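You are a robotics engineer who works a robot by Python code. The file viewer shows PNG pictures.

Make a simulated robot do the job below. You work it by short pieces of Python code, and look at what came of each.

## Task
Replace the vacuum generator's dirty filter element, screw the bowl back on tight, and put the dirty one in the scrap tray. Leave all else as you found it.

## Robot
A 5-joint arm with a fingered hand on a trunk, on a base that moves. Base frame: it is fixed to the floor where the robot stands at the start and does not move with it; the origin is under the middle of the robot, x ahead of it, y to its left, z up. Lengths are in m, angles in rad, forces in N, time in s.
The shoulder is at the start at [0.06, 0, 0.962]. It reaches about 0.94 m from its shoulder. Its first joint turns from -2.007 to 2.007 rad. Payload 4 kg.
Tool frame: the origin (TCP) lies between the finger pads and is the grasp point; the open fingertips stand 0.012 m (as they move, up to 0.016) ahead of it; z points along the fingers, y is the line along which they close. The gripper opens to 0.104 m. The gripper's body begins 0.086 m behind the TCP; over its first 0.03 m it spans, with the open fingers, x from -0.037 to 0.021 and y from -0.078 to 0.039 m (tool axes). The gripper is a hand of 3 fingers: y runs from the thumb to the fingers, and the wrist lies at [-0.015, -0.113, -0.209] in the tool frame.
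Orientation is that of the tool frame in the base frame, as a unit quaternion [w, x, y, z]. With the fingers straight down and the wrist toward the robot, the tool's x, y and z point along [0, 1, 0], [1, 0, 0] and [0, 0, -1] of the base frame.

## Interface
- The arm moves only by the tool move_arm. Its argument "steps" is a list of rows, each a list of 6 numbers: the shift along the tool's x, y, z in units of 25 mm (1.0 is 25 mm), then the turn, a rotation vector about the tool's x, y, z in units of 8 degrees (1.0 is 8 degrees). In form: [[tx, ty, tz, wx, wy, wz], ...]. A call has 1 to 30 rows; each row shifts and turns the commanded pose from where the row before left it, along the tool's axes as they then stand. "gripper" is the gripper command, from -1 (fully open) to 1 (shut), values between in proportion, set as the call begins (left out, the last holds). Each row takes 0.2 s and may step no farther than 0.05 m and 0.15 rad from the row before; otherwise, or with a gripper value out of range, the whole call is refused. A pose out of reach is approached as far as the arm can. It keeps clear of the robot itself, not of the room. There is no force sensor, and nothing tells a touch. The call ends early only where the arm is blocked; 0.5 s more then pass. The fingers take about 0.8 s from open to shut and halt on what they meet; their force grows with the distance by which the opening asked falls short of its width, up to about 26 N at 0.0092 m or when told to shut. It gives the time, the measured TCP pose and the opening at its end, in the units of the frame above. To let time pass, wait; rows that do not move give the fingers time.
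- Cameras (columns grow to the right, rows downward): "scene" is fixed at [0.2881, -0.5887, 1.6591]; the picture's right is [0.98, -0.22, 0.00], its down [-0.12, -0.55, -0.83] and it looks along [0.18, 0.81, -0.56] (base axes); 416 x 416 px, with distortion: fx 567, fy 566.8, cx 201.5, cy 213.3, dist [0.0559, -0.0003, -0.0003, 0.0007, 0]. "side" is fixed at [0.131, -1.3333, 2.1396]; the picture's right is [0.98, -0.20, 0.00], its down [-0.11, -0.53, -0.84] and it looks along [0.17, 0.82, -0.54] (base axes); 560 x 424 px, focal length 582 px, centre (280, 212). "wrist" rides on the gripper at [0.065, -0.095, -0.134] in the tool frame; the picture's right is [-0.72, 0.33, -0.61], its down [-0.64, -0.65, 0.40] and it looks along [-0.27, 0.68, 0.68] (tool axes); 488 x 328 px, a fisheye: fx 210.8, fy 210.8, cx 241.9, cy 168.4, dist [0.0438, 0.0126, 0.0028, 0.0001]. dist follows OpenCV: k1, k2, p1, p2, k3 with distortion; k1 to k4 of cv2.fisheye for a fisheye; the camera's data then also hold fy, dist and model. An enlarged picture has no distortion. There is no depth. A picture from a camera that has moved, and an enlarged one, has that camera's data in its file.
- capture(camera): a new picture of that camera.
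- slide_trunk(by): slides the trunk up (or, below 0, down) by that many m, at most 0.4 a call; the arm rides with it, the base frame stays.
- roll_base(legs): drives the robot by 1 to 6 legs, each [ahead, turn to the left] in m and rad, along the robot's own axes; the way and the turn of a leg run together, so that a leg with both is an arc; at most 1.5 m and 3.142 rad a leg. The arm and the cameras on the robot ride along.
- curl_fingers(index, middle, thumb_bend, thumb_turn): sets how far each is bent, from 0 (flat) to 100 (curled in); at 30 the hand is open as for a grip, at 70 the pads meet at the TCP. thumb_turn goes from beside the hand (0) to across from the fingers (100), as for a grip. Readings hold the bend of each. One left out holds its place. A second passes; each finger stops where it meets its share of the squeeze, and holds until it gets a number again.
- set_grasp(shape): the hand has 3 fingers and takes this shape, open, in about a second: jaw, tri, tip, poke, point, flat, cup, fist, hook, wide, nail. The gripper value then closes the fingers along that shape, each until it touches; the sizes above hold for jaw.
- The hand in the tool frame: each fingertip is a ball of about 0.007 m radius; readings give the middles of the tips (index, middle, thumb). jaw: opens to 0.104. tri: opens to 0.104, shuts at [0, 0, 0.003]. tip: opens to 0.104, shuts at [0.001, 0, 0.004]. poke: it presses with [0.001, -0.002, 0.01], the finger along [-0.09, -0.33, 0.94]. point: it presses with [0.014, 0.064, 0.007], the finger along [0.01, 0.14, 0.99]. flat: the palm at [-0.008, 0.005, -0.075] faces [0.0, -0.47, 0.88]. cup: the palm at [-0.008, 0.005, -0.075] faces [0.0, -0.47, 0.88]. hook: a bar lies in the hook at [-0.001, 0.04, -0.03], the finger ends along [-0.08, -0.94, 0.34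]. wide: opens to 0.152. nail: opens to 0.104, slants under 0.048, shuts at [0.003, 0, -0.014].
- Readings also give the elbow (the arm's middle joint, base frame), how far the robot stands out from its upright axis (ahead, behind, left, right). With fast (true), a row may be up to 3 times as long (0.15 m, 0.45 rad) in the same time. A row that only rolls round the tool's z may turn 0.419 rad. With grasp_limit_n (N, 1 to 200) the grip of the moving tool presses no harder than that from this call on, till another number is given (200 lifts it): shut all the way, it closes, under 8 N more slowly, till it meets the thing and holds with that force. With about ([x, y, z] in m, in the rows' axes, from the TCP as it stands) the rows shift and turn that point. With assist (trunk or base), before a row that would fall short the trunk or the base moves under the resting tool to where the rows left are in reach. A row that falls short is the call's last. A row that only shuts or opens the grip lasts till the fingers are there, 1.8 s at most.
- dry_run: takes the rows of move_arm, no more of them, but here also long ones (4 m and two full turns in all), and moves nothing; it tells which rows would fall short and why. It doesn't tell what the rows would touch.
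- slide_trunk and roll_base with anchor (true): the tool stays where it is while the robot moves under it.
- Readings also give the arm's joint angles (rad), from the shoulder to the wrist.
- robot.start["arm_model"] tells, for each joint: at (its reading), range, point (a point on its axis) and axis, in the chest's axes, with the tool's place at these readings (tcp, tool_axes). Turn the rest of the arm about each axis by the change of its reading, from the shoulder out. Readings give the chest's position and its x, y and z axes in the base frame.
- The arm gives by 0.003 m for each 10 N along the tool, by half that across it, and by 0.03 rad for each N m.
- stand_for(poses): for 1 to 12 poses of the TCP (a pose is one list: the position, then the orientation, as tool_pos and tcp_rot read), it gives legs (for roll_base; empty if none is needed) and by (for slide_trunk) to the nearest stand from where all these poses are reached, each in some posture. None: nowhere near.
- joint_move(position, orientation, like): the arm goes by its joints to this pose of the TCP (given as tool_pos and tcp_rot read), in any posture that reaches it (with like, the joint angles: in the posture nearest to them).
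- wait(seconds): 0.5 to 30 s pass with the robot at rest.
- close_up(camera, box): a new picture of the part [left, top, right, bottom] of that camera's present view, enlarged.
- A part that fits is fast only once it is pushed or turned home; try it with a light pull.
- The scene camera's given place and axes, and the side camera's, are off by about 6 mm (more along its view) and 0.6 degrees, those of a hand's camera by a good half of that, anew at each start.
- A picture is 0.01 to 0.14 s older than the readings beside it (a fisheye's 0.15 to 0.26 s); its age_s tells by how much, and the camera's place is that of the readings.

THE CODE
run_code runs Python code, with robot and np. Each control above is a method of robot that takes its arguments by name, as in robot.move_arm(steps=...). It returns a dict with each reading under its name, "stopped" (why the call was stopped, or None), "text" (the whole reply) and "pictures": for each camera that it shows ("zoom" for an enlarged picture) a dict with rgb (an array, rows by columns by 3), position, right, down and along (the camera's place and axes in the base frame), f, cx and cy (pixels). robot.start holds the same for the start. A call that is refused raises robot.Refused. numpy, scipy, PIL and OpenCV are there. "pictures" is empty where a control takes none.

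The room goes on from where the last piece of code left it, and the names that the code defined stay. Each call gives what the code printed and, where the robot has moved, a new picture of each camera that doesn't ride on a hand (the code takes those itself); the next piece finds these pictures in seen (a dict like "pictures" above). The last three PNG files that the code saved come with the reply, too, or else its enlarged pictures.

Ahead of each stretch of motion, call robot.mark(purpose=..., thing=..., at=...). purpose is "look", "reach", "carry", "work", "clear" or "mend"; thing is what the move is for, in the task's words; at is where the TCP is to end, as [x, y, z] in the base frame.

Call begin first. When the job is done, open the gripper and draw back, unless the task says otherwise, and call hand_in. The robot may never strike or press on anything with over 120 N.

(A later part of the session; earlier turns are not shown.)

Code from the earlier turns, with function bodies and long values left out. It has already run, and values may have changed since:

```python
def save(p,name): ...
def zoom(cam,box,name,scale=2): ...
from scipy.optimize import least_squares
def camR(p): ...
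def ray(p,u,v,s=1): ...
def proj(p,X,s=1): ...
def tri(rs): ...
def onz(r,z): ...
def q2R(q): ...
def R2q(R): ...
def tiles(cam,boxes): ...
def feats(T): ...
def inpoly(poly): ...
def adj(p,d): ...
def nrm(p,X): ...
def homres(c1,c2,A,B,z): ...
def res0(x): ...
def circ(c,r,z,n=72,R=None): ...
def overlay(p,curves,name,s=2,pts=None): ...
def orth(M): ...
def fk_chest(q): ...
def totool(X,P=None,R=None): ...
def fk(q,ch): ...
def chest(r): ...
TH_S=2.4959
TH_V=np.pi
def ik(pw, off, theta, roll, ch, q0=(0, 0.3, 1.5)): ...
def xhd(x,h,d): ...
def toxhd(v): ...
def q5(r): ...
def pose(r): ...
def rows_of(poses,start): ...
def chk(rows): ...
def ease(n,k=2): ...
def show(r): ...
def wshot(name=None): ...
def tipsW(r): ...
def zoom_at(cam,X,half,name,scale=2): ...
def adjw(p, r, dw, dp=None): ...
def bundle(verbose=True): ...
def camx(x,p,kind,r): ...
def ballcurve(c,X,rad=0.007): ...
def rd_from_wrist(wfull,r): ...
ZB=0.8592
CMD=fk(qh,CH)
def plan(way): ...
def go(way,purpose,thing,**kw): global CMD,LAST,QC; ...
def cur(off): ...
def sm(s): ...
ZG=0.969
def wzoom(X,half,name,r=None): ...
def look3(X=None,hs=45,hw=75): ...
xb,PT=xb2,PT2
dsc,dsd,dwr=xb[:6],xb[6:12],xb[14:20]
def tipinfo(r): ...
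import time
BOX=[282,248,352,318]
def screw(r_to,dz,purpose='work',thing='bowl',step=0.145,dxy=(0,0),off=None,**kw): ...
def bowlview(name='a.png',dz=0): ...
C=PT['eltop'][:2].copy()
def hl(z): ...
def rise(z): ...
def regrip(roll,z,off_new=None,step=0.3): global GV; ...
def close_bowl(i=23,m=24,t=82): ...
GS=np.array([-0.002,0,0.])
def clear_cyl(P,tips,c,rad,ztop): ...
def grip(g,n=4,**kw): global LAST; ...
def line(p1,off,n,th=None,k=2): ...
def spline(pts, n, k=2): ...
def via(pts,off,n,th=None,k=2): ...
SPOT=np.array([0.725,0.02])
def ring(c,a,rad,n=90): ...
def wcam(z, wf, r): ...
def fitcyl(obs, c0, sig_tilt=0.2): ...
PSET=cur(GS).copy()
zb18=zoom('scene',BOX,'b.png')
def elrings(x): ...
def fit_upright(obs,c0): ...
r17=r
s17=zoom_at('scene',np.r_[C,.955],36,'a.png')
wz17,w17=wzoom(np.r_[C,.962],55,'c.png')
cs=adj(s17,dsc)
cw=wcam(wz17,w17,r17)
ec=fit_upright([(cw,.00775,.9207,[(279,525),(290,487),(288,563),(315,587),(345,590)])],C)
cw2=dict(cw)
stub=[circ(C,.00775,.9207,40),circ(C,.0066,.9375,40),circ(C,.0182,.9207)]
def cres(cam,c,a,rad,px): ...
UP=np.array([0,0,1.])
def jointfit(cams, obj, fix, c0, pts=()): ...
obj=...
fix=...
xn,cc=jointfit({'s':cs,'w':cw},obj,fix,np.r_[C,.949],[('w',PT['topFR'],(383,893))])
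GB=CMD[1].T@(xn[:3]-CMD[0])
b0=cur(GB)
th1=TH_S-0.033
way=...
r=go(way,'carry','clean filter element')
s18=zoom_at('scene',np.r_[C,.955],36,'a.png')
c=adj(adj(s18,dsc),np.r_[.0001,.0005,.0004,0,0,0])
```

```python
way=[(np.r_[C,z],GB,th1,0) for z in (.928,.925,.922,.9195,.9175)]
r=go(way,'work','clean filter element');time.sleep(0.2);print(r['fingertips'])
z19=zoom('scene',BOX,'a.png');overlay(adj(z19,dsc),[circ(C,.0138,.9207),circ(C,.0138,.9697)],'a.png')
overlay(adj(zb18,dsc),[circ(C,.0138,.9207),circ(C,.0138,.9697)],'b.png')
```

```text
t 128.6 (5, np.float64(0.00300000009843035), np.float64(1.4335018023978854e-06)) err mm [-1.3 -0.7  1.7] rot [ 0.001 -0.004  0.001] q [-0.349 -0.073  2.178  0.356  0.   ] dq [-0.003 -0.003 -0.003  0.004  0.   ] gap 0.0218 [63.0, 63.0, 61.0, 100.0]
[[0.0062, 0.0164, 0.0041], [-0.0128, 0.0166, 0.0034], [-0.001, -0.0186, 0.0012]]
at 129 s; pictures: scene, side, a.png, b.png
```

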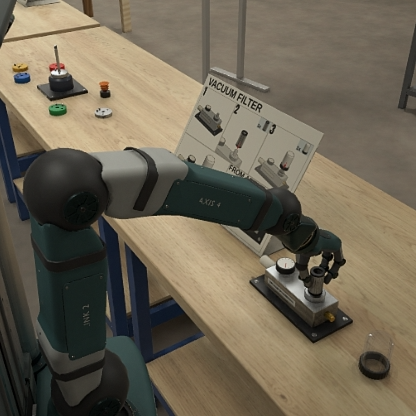

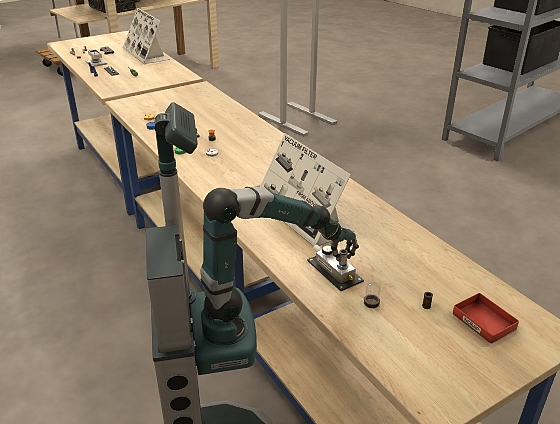

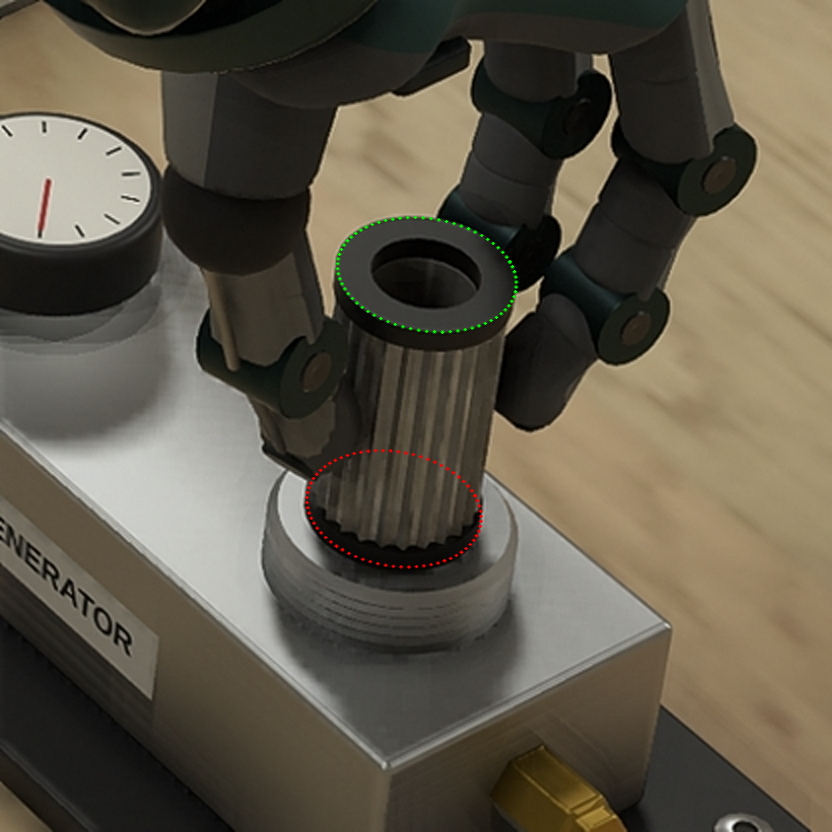

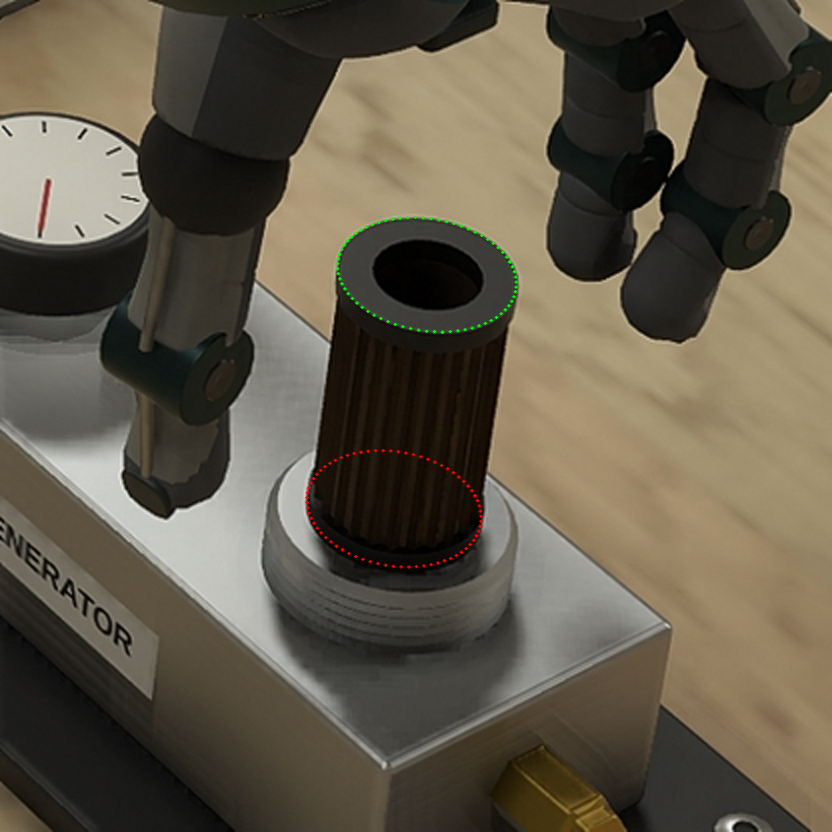

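```python
robot.mark(purpose='clear',thing='clean filter element',at=[float(v) for v in CMD[0]])
r=grip(-0.55,3)
pa=cur(GS);pts_=spline([pa,np.r_[pa[:2],1.025],np.r_[PSET[:2],1.0],PSET],16)
way=[(p,GS,th1+(TH_S-th1)*min(1,(i+1)/6),0) for i,p in enumerate(pts_)]
P,Q=plan(way);c1=clear_cyl(P,r['fingertips'],C,.0138,.9697);c2=clear_cyl(P,r['fingertips'],SPOT,.0232,.934);print(c1,c2)
assert c1.min()>8 and c2.min()>8
r=go(way,'reach','bowl');time.sleep(0.3);r20=r
print(totool(np.r_[SPOT,ZB],*pose(r)))
s20=zoom_at('scene',np.r_[SPOT,.905],40,'a.png');overlay(adj(s20,dsc),[circ(SPOT,.0255,ZB),circ(SPOT,.0255,ZB+.0145)],'a.png')
wz20,w20=wzoom(np.r_[SPOT,.89],75,'c.png');overlay(wcam(wz20,w20,r20),[circ(SPOT,.0255,ZB),circ(SPOT,.0255,ZB+.0145)],'c.png')
z20=zoom('side',[310,235,390,295],'b.png');overlay(adj(z20,dsd),[circ(C,.0138,.9207),circ(C,.0138,.9697)],'b.png')
```

```text
t 130.4 gap 0.079 [39.0, 39.0, 40.0, 99.0] [[5.7, 47.9, 3.5], [-12.0, 46.6, 4.0], [0.2, -48.3, 2.7]] None
[ 25.  26.  34.  46.  54.  59.  67.  78.  90. 104. 117. 123. 126. 126. 126. 126.] [126. 130. 136. 135. 122. 105.  90.  78.  68.  61.  53.  39.  25.  17.  17.  17.]
t 134.0 (16, np.float64(0.019907711444659887), np.float64(0.0431232707110516)) err mm [-0.9  1.3 -0. ] rot [-0.     0.003  0.002] q [-0.019  0.077  2.128  0.295  0.   ] dq [-0.005 -0.001  0.003  0.002  0.   ] gap 0.079 [39.0, 39.0, 40.0, 99.0]
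[-0.0033  0.001   0.0498]
at 134 s; pictures: scene, side, a.png, c.png, b.png
```

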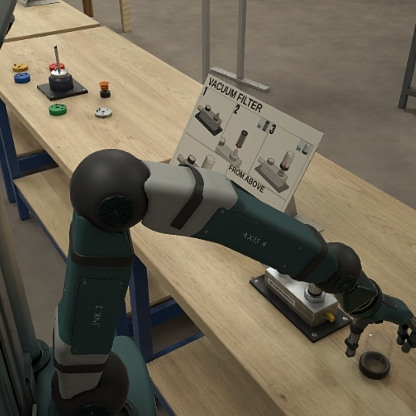

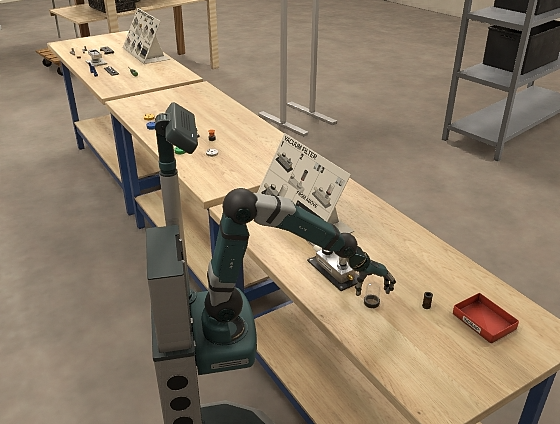

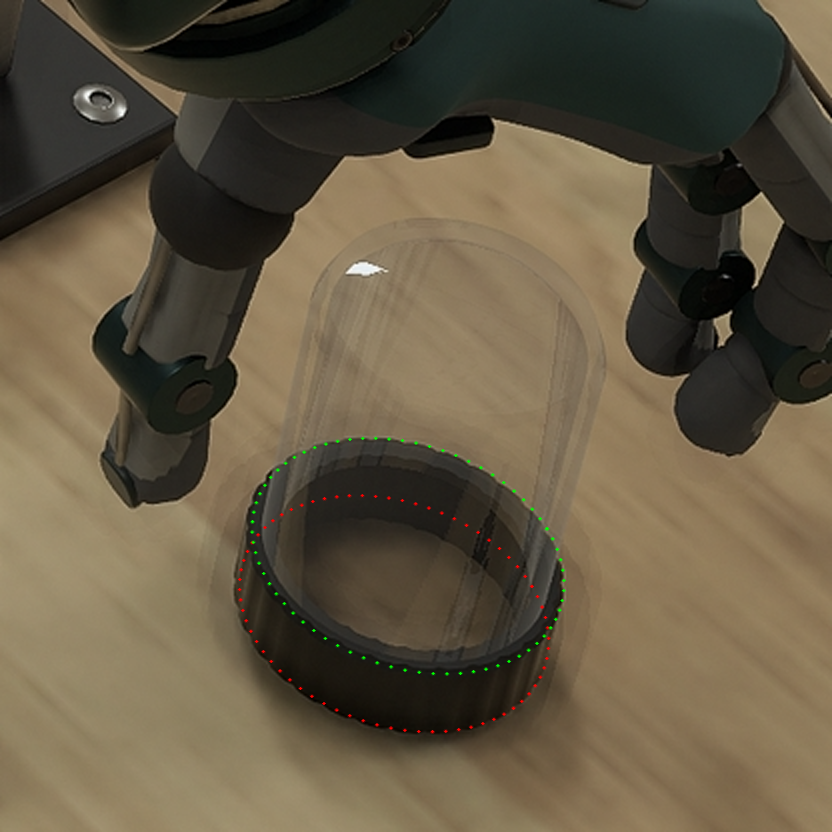

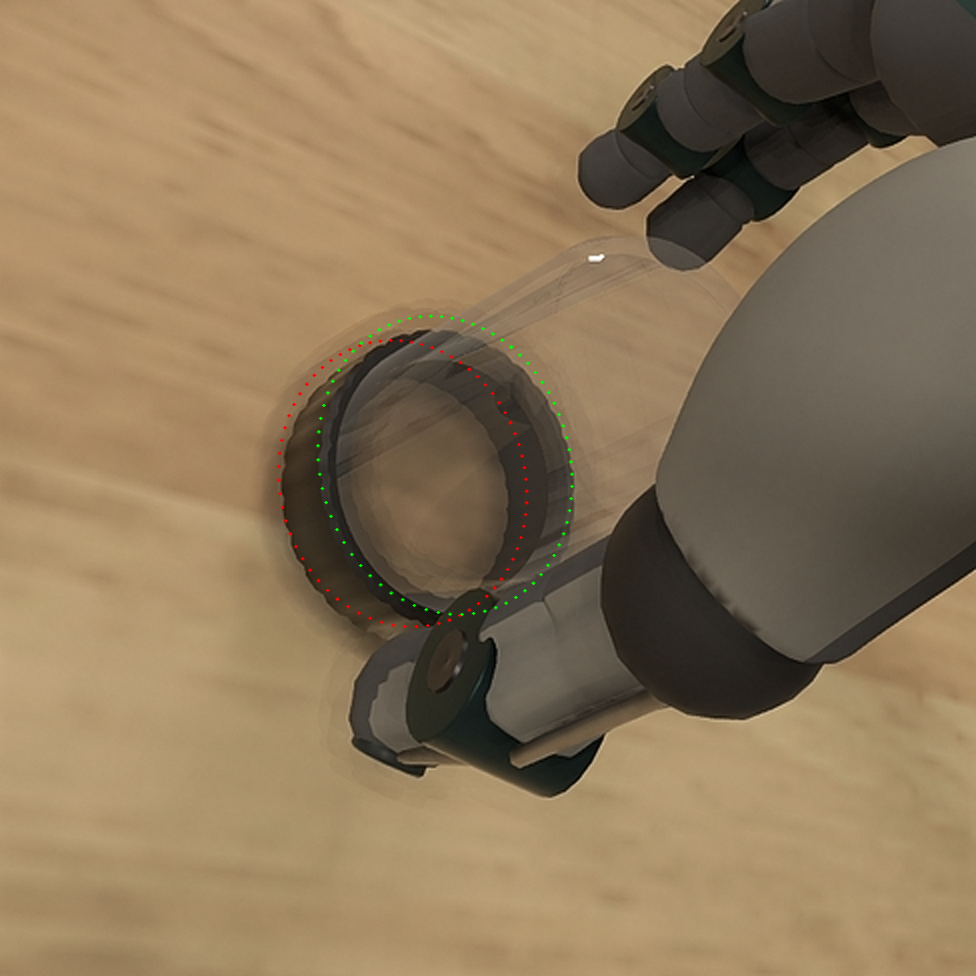

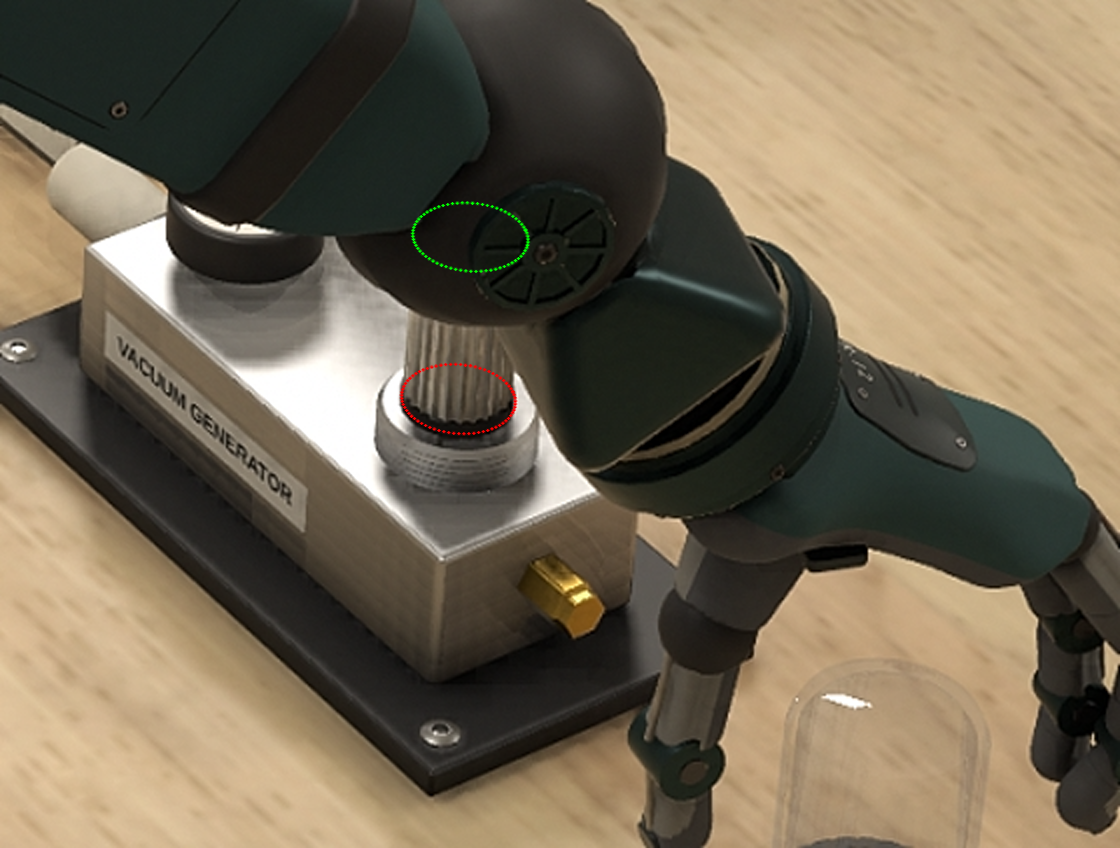

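```python
robot.mark(purpose='reach',thing='bowl',at=[float(v) for v in CMD[0]])
r=grip(0.4,4)
GB=np.array([-0.003,-0.002,0.0495]);BI=np.array([0.0002,0.0010,-0.0004])
pa=cur(GB)
way=via([np.r_[pa[:2],0.985],np.r_[C,1.005]-BI,np.r_[C,0.980]-BI],GB,15)
print(np.array([w_[0] for w_ in way]))
r=go(way,'carry','bowl');time.sleep(0.3);r21=r;print(r['fingertips'])
s21=zoom_at('scene',np.r_[C,.985],45,'a.png');overlay(adj(s21,dsc),[circ(C,.0255,.98),circ(C,.0255,.9945),circ(C,.019,1.0543)],'a.png')
wz21,w21=wzoom(np.r_[C,.985],75,'c.png');overlay(wcam(wz21,w21,r21),[circ(C,.0255,.98),circ(C,.0255,.9945),circ(C,.0138,.9697)],'c.png')
```

```text
t 136.0 gap 0.0371 [57.0, 55.0, 55.0, 100.0] [[6.1, 23.5, 3.7], [-10.9, 25.3, 4.1], [-0.2, -29.4, 2.3]] None
[[0.723  0.019  0.8698]
 [0.723  0.019  0.8903]
 [0.723  0.019  0.9109]
 [0.723  0.019  0.9314]
 [0.7225 0.0202 0.9519]
 [0.7206 0.0253 0.9717]
 [0.7151 0.0397 0.9843]
 [0.7081 0.0582 0.9896]
 [0.7009 0.0772 0.993 ]
 [0.6936 0.0962 0.9957]
 [0.6864 0.1153 0.9982]
 [0.6791 0.1344 1.0006]
 [0.6718 0.1536 1.0015]
 [0.6668 0.1667 0.9907]
 [0.6668 0.1667 0.9804]]
t 139.4 (15, np.float64(0.020663344089331008), np.float64(0.04463166493515733)) err mm [-0.4 -0.4 -2.4] rot [-0.004  0.005  0.001] q [-0.347 -0.117  1.974  0.646 -0.002] dq [-0.001  0.004 -0.005  0.008 -0.002] gap 0.0374 [57.0, 55.0, 55.0, 100.0]
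[[0.0061, 0.0235, 0.0037], [-0.0109, 0.0253, 0.0041], [0.0015, -0.0292, 0.0031]]
at 139 s; pictures: scene, side, a.png, c.png
```

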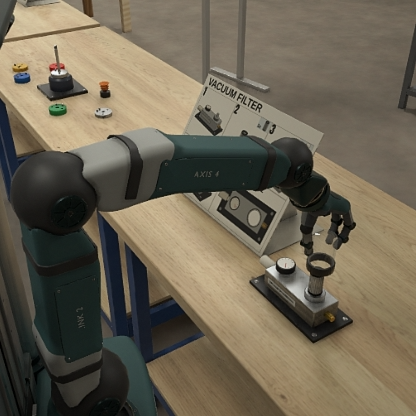

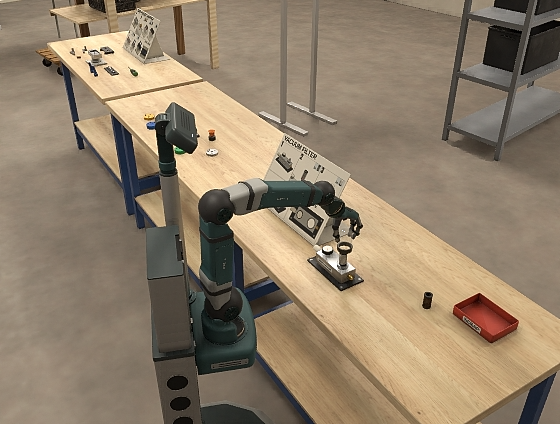

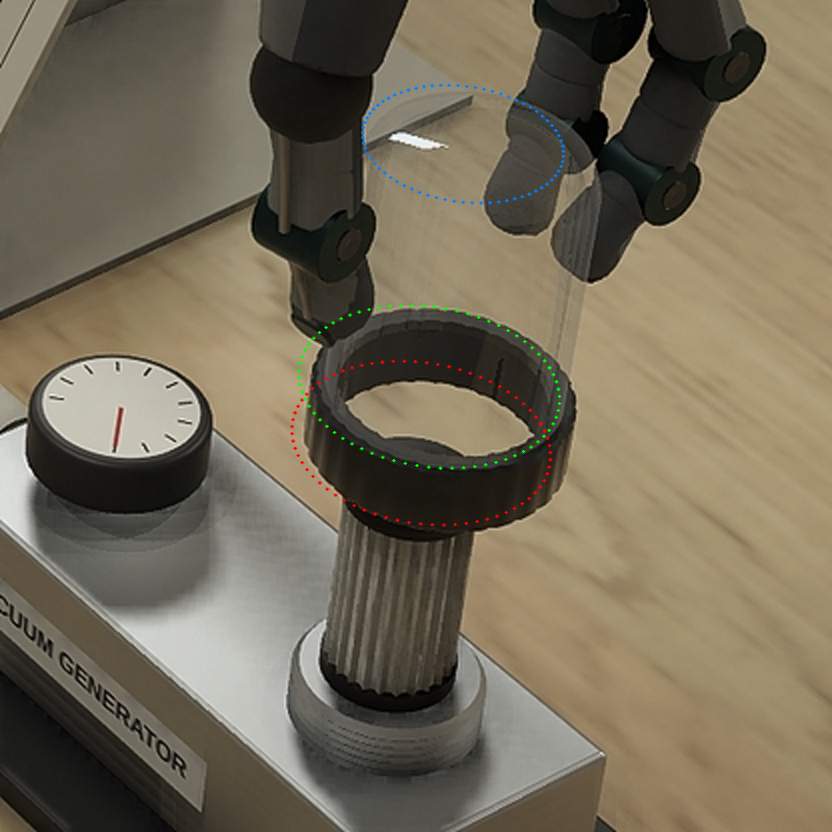

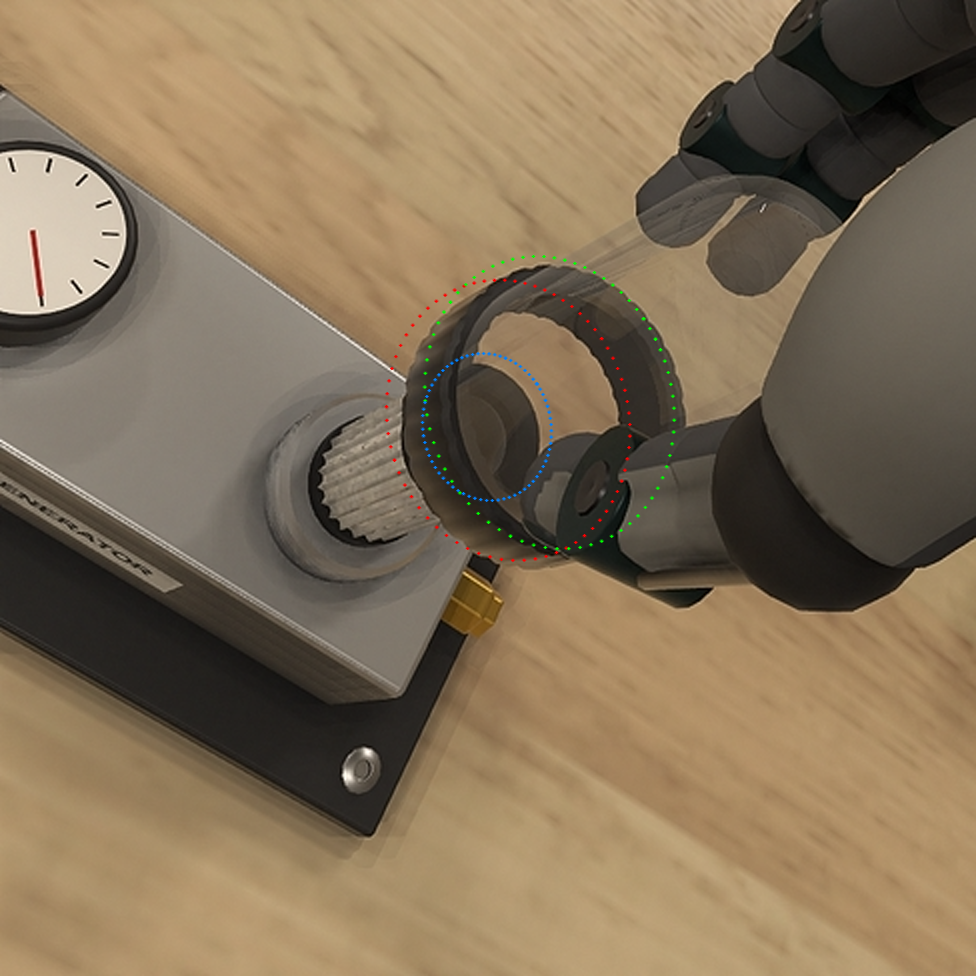

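```python
obj=[('s',.0255,.0145,[(312,375),(350,322),(410,309),(500,326),(562,375),(577,410)]),('s',.0255,0,[(304,430),(330,478),(400,520),(470,530),(540,510),(568,465)]),
 ('s',.019,.0743,[(430,93),(470,93),(540,115)]),
 ('w',.0255,.0145,[(545,266),(620,290),(672,355),(685,410),(440,400),(452,345),(462,480)]),('w',.0255,0,[(402,425),(412,365),(425,505),(480,557)]),
 ('w',.0232,.065,[(690,190),(745,176)])]
fix=[('w',.0138,.9207,[(309,480),(320,437),(325,525),(365,546)]),('w',.0138,.9697,[(485,364),(525,390),(540,440)]),('s',.0138,.9207,[(320,660),(345,700),(395,712),(440,700),(457,675)])]
xw,cc=jointfit({'s':adj(s21,dsc),'w':wcam(wz21,w21,r21)},obj,fix,np.r_[C,.98],[('w',PT['topFR'],(400,693)),('w',PT['scrFR'],(361,769)),('w',PT['gauge'],(33,230))])
def bowlrings(x):
    a=np.r_[x[3:5],1];return [ring(x[:3],a,.0255),ring(x[:3]+a*.0145,a,.0255),ring(x[:3]+a*.0743,a,.019),ring(x[:3]+a*.065,a,.0232)]
overlay(cc['s'],bowlrings(xw),'a.png');overlay(cc['w'],bowlrings(xw),'b.png')
```

```text
base [0.6694 0.1648 0.9823] offset mm [ 2.37 -2.96] sd [0.37 0.34 0.46] tilt [ 0.0069 -0.0122] 
cams [ 0.0005  0.0001  0.0013  0.0012  0.0001  0.0024  0.0021 -0.0007 -0.0034] rms 1.61
at 139 s; pictures: a.png, b.png
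```

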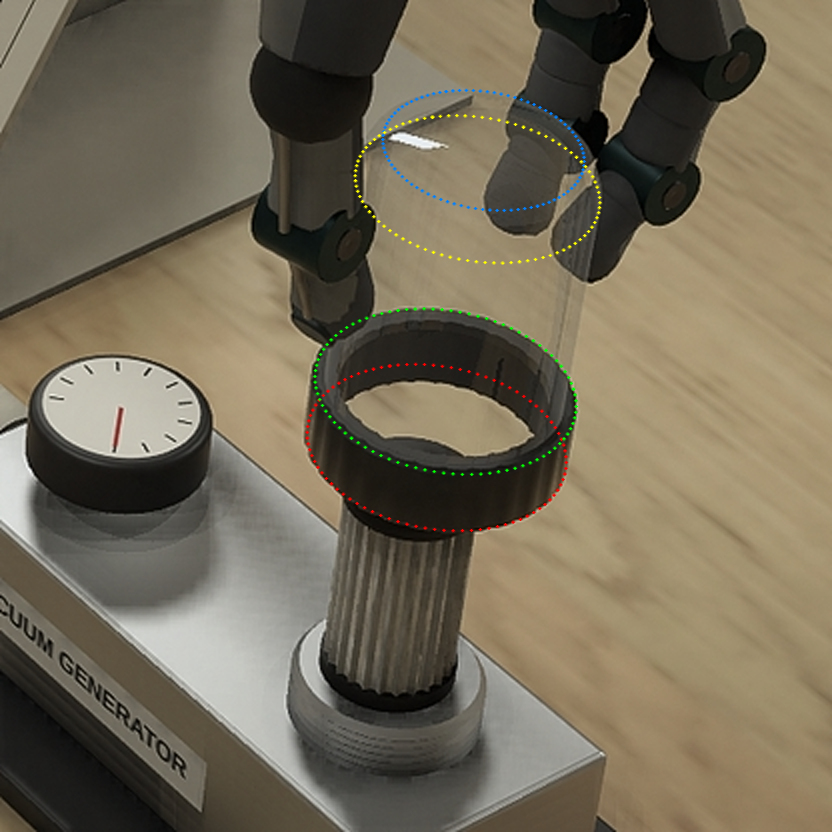

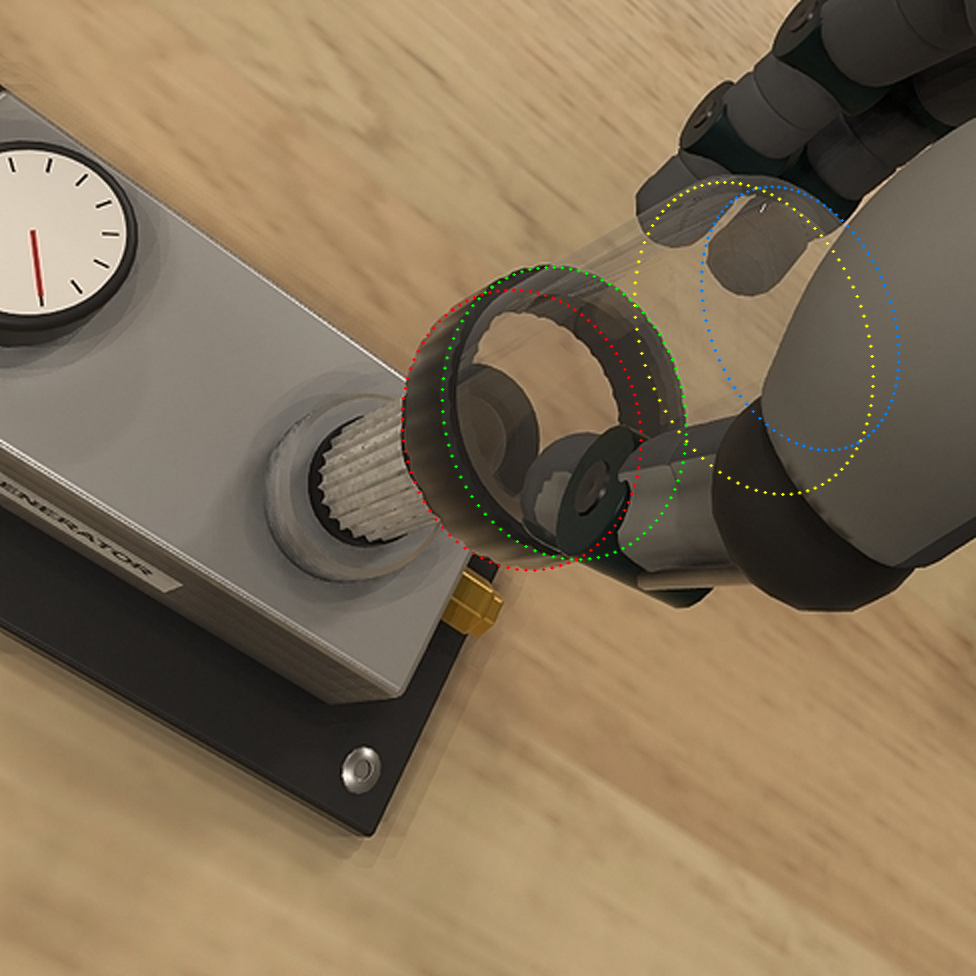

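```python
GB=CMD[1].T@(xw[:3]-CMD[0]);print(GB)
b0=cur(GB)
way=[(np.r_[b0[:2]+(C-b0[:2])*a,z],GB,TH_S,0) for a,z in [(.7,.979),(1,.972),(1,.962),(1,.951),(1,.940),(1,.931),(1,.926)]]
r=go(way,'carry','bowl');time.sleep(0.35);r22=r;print(r['fingertips'])
s22=zoom('scene',[280,240,360,320],'a.png');overlay(adj(s22,dsc),[circ(C,.0255,.926,40),circ(C,.019,1.0003,40)],'a.png')
wz22,w22=wzoom(np.r_[C,.94],65,'c.png')
```

```text
[-0.0057 -0.0002  0.0476]
t 141.1 (7, np.float64(0.010999999998217469), np.float64(0.005467022099215105)) err mm [ 0.2  1.1 -1.3] rot [-0.001  0.003  0.   ] q [-0.356 -0.079  2.1    0.476  0.   ] dq [-0.002  0.001 -0.001  0.001  0.   ] gap 0.0372 [57.0, 55.0, 55.0, 100.0]
[[0.0061, 0.0235, 0.0037], [-0.0109, 0.0253, 0.0041], [-0.0002, -0.0289, 0.0024]]
at 141 s; pictures: scene, side, a.png, c.png
```

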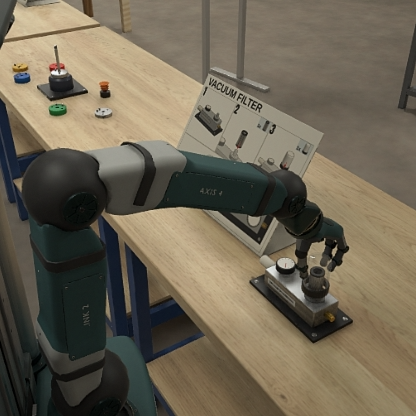

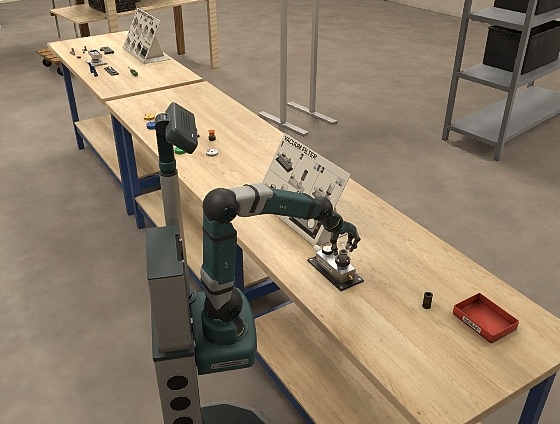

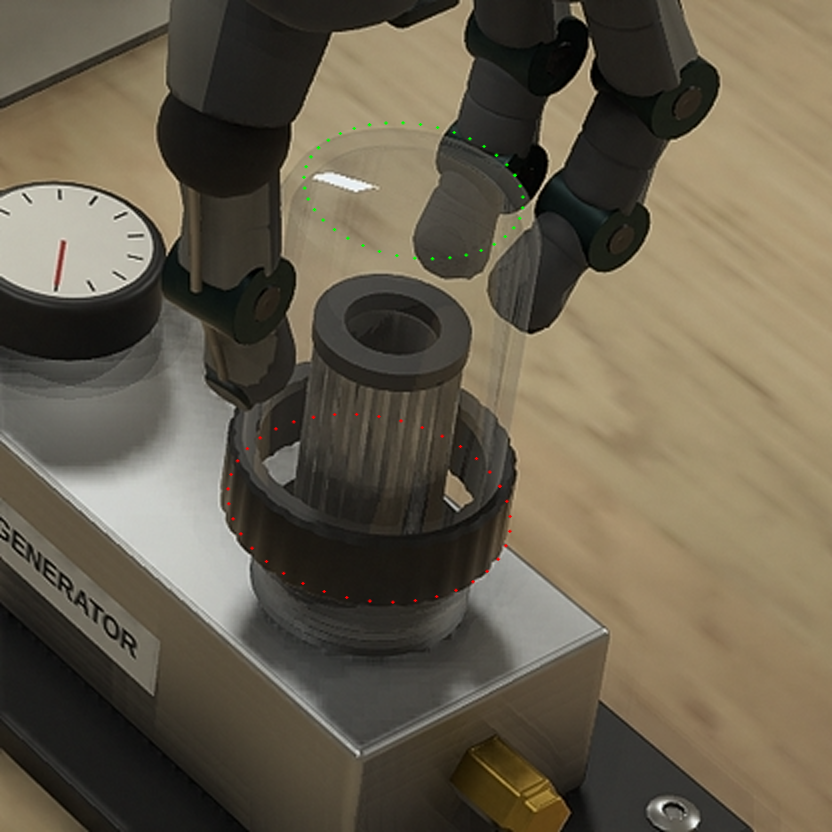

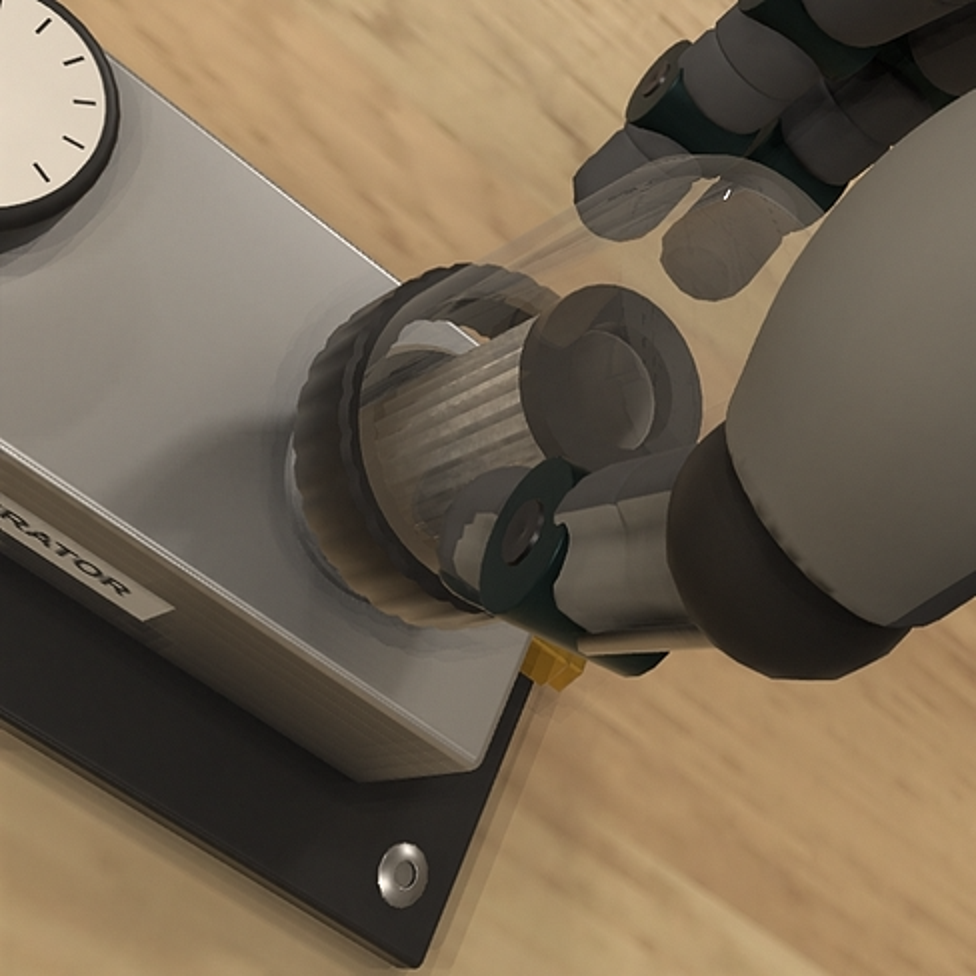

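```python
obj=[('s',.0255,.0145,[(228,440),(250,392),(517,470),(500,420)]),('s',.0255,0,[(222,490),(240,548),(300,590),(380,603),(450,595),(495,562)]),
 ('s',.019,.0743,[(370,127),(420,128),(490,160)]),
 ('w',.0255,.0145,[(470,263),(530,278),(345,400),(362,335),(365,520),(430,592)]),('w',.0255,0,[(294,440),(310,360),(310,530),(370,605),(440,629)])]
fix=[('w',.0138,.9697,[(610,284),(670,312),(700,385)]),('s',.0138,.9697,[(314,315),(345,281),(390,274),(445,290),(472,330)])]
xw,cc=jointfit({'s':adj(s22,dsc),'w':wcam(wz22,w22,r22)},obj,fix,np.r_[C,.926],[('w',PT['topFR'],(478,766)),('w',PT['scrFR'],(402,874))])
overlay(cc['s'],bowlrings(xw),'a.png');overlay(cc['w'],bowlrings(xw)+[circ(C,.0138,.9697)],'b.png')
```

```text
base [0.6668 0.1686 0.9249] offset mm [-0.26  0.84] sd [0.24 0.28 0.39] tilt [-0.0011 -0.007 ] 
cams [ 0.0002  0.0002  0.     -0.0003  0.      0.0009 -0.0003  0.0012 -0.0022] rms 1.13
at 141 s; pictures: a.png, b.png
```

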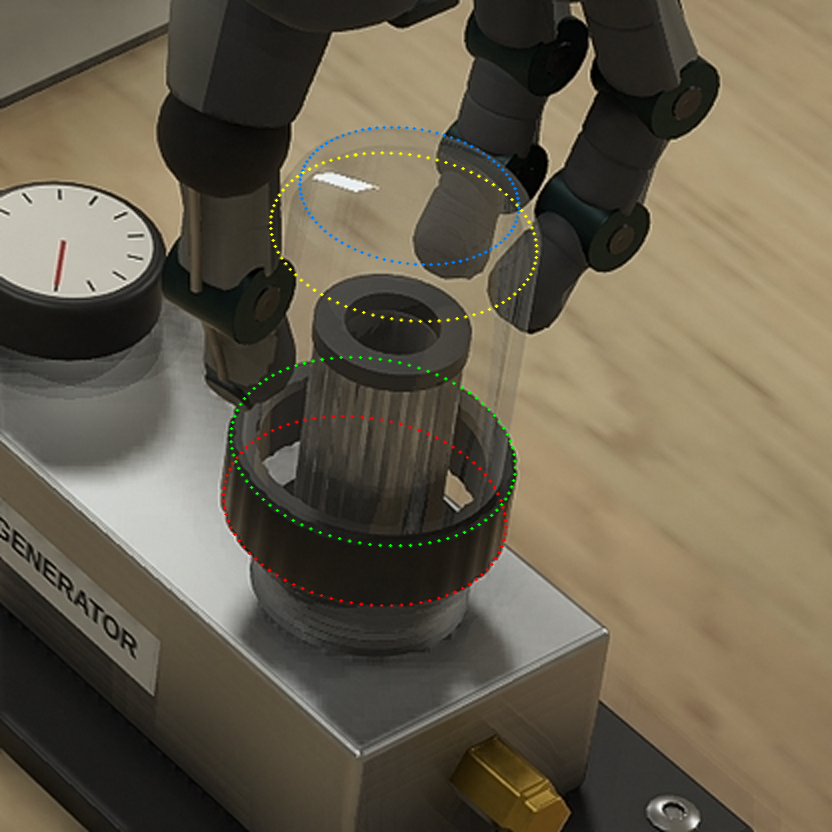

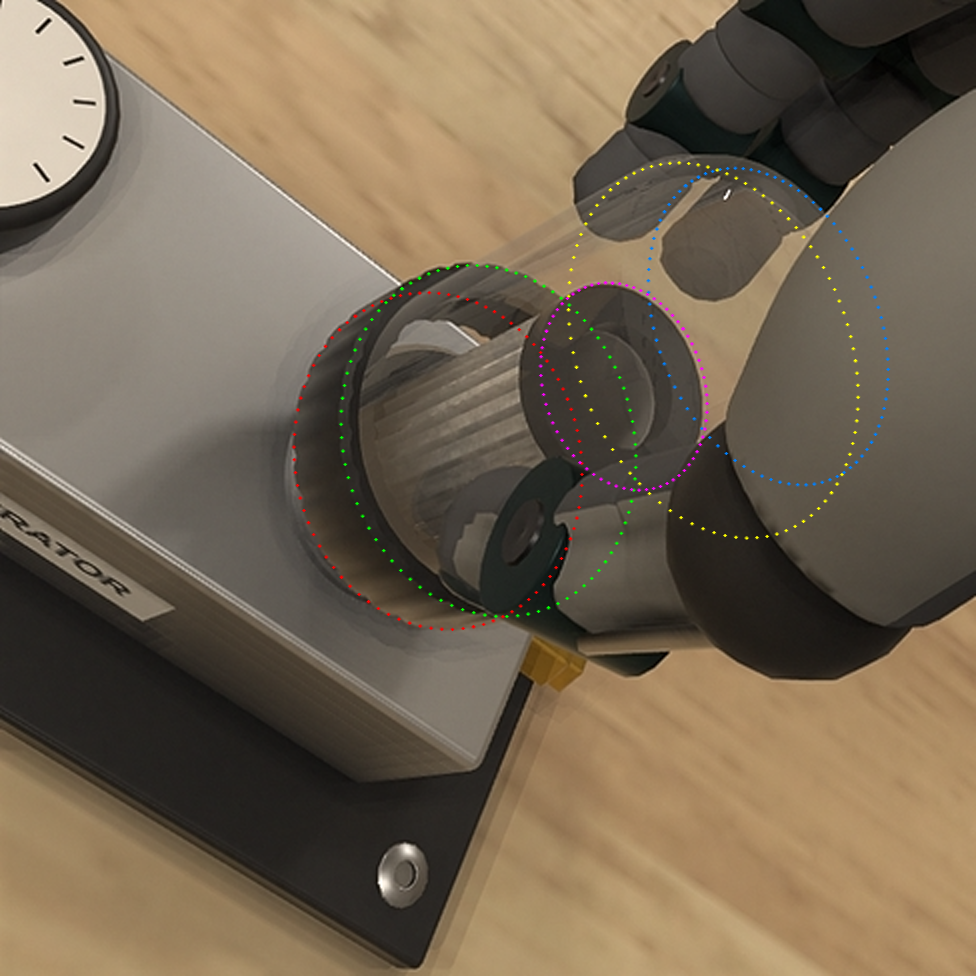

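```python
GB=CMD[1].T@(xw[:3]-CMD[0]);b0=cur(GB)
way=[(np.r_[C,z],GB,TH_S,0) for z in (.9235,.9205,.9175,.915,.9128)]
r=go(way,'carry','bowl');time.sleep(0.2)
zb23=bowlview('a.png',dz=0.006);print(rise(zb23))
```

```text
t 142.5 (5, np.float64(0.0030000000755381877), np.float64(0.0019209743313439833)) err mm [-0.3 -0.3  0.9] rot [-0.     0.     0.001] q [-0.356 -0.07   2.121  0.443  0.   ] dq [-0.004 -0.003 -0.003  0.004  0.   ] gap 0.0378 [57.0, 55.0, 55.0, 100.0]
(np.float64(5.93), np.float64(1.3), 164)
at 142 s; pictures: scene, side, a.png
```

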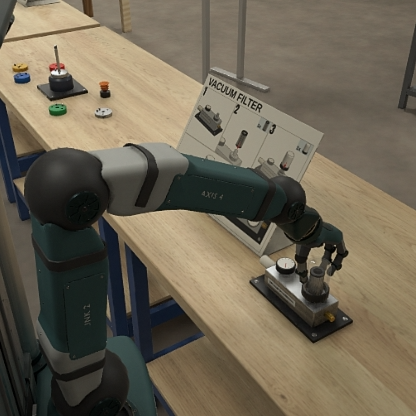

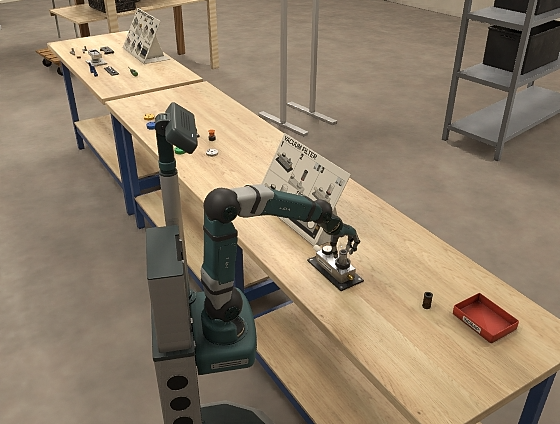

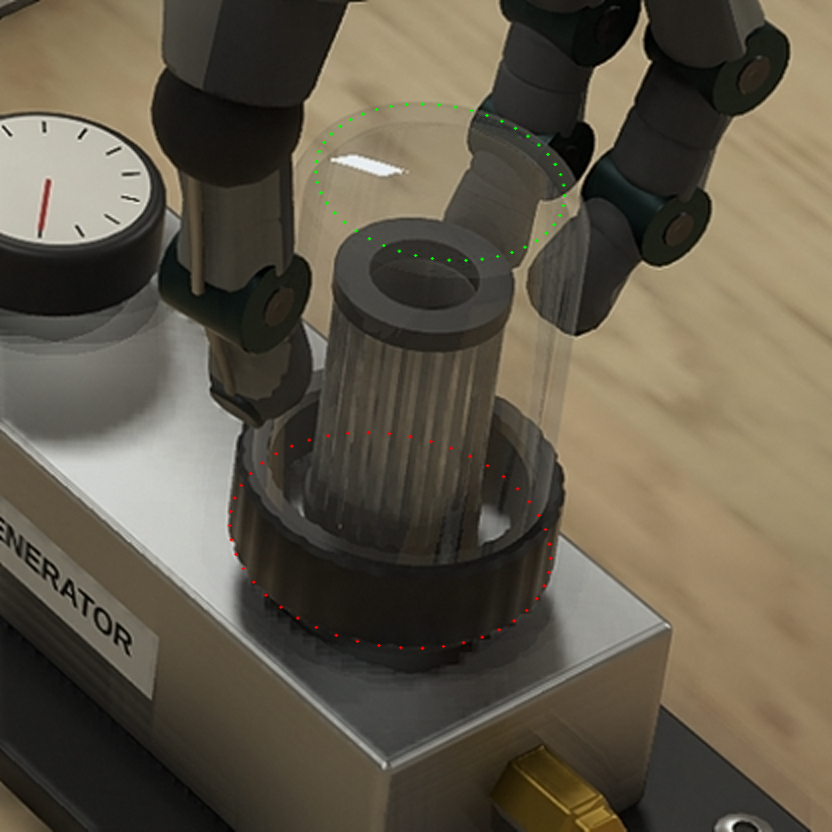

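```python
robot.mark(purpose='clear',thing='bowl',at=[float(v) for v in CMD[0]])
r=grip(-0.7,3)
BI=np.array([0.0002,0.0008,-0.0002]);GV=xhd(0.003,0.0345,0)
pa=cur(GS);way=[]
for s in ease(11,2):
    a=sm((s-0.3)/0.7);b=sm(s/0.85)
    way.append((pa+(np.r_[C,1.048]-BI-pa)*b,GS+(GV-GS)*a,TH_S+(TH_V-TH_S)*a,0))
P,Q=plan(way);c1=clear_cyl(P,r['fingertips'],C,.0232,.9885);print(c1);assert c1.min()>10
r=go(way,'reach','bowl')
r=robot.curl_fingers(index=10,middle=12,thumb_bend=71,thumb_turn=100);tipinfo(r)
p0=cur(GV);tg=np.r_[C,ZG+0.0058]-BI
way=[(p0+(tg-p0)*sm(s),GV,TH_V,-2.9*s) for s in ease(13,3)]
P,Q=plan(way);c1=clear_cyl(P,r['fingertips'],C,.0232,.9885);print(c1);assert c1.min()>4
r=go(way,'reach','bowl',fast=True);tipinfo(r);time.sleep(0.1)
zb24=bowlview('a.png',dz=0.006);print(rise(zb24))
```

```text
t 144.0 gap 0.0899 [36.0, 36.0, 35.0, 98.0] [[6.7, 51.3, 3.9], [-10.2, 51.7, 4.1], [-1.0, -52.2, 3.6]] None
[22. 22. 22. 21. 20. 18. 17. 18. 19. 18. 18.]
t 146.6 (11, np.float64(0.013855725473987439), np.float64(0.1346401572607207)) err mm [-0.3  2.8 -0.9] rot [-0.002  0.003  0.003] q [-0.337  0.197  1.492  1.456  0.   ] dq [-0.003  0.003 -0.002  0.003  0.   ] gap 0.0897 [36.0, 36.0, 35.0, 98.0]
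147.8 bend [16.0, 14.0, 71.0, 100.0] xhd [[9.6, 64.3, 41.7], [-10.9, 72.2, 48.1], [-0.4, -5.5, -2.7]] radial [30.7 39.8 40.1]
[12. 11.  6.  1. -0. -0. -0. -0.  0.  0.  1.  1.  1.]
Traceback (most recent call last):
  File "code62", line 14, in <module>
    P,Q=plan(way);c1=clear_cyl(P,r['fingertips'],C,.0232,.9885);print(c1);assert c1.min()>4
                                                                                 ^^^^^^^^^^
AssertionError
at 148 s; pictures: scene, side
```

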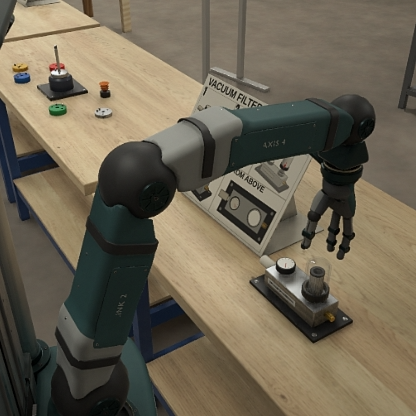

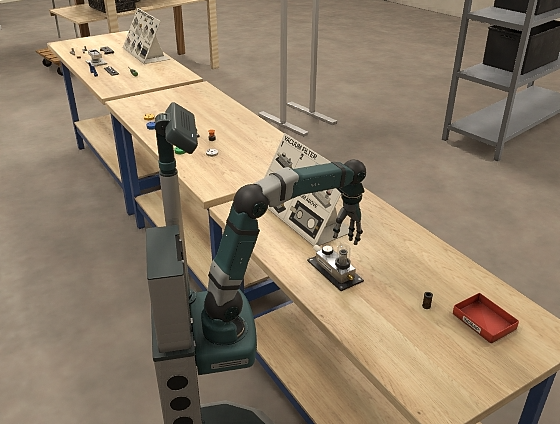

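```python
r=robot.wait(seconds=0.5);tipinfo(r)
c1=clear_cyl(P,r['fingertips'],C,.0232,.9885);print(c1);assert c1.min()>4
r=go(way,'reach','bowl',fast=True);tipinfo(r);time.sleep(0.1)
zb24=bowlview('a.png',dz=0.006);print(rise(zb24))
```

```text
148.3 bend [13.0, 12.0, 71.0, 100.0] xhd [[8.5, 69.6, 41.3], [-10.7, 74.7, 48.7], [-0.4, -5.5, -2.7]] radial [35.7 42.2 40.1]
[15. 13. 10.  6.  5.  5.  5.  5.  5.  5.  6.  6.  6.]
t 151.3 (13, np.float64(0.013729808095283961), np.float64(0.2739666444070307)) err mm [ 0.3  1.5 -0.9] rot [-0.002  0.003  0.008] q [-0.415  0.23   1.655  1.262 -2.906] dq [-0.003  0.003 -0.003  0.006 -0.006] gap 0.0761 [10.0, 12.0, 72.0, 100.0]
151.3 bend [10.0, 12.0, 72.0, 100.0] xhd [[9.1, 72.9, 41.2], [-10.7, 74.7, 48.7], [-0.4, -5.5, -2.7]] radial [39.1 42.2 40.1]
(np.float64(5.93), np.float64(1.5), 158)
at 151 s; pictures: scene, side, a.png
```

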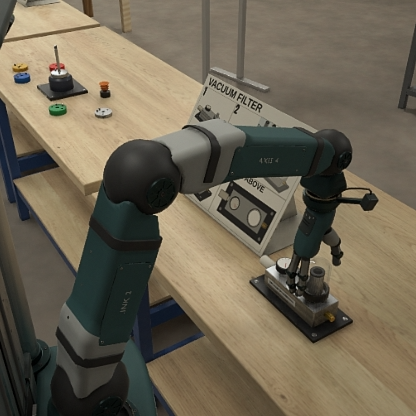

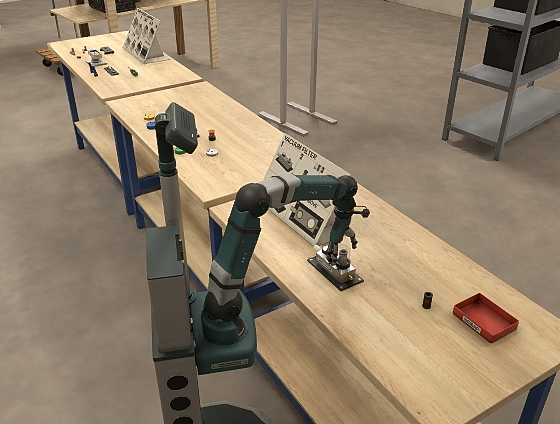

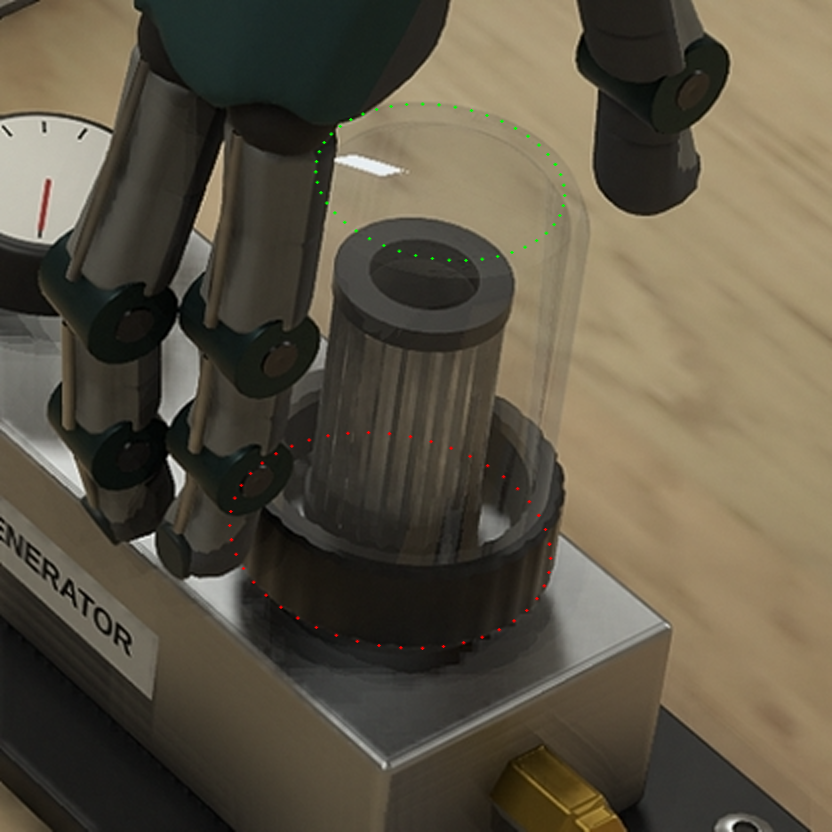

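```python
robot.mark(purpose='work',thing='bowl',at=[float(v) for v in CMD[0]])
r=close_bowl(20,21,78)
zb25=bowlview('a.png',dz=0.006);print(rise(zb25))
```

```text
153.0 bend [13.0, 20.0, 89.0, 82.0] xhd [[8.5, 71.1, 41.1], [-13.5, 60.6, 45.5], [6.3, 7.8, 1.5]] radial [37.2 30.4 27.1]
defl [ 0.5  1.9 -0.9] [-0.004  0.006  0.003]
(np.float64(5.84), np.float64(2.5), 153)
at 153 s; pictures: scene, side, a.png
```

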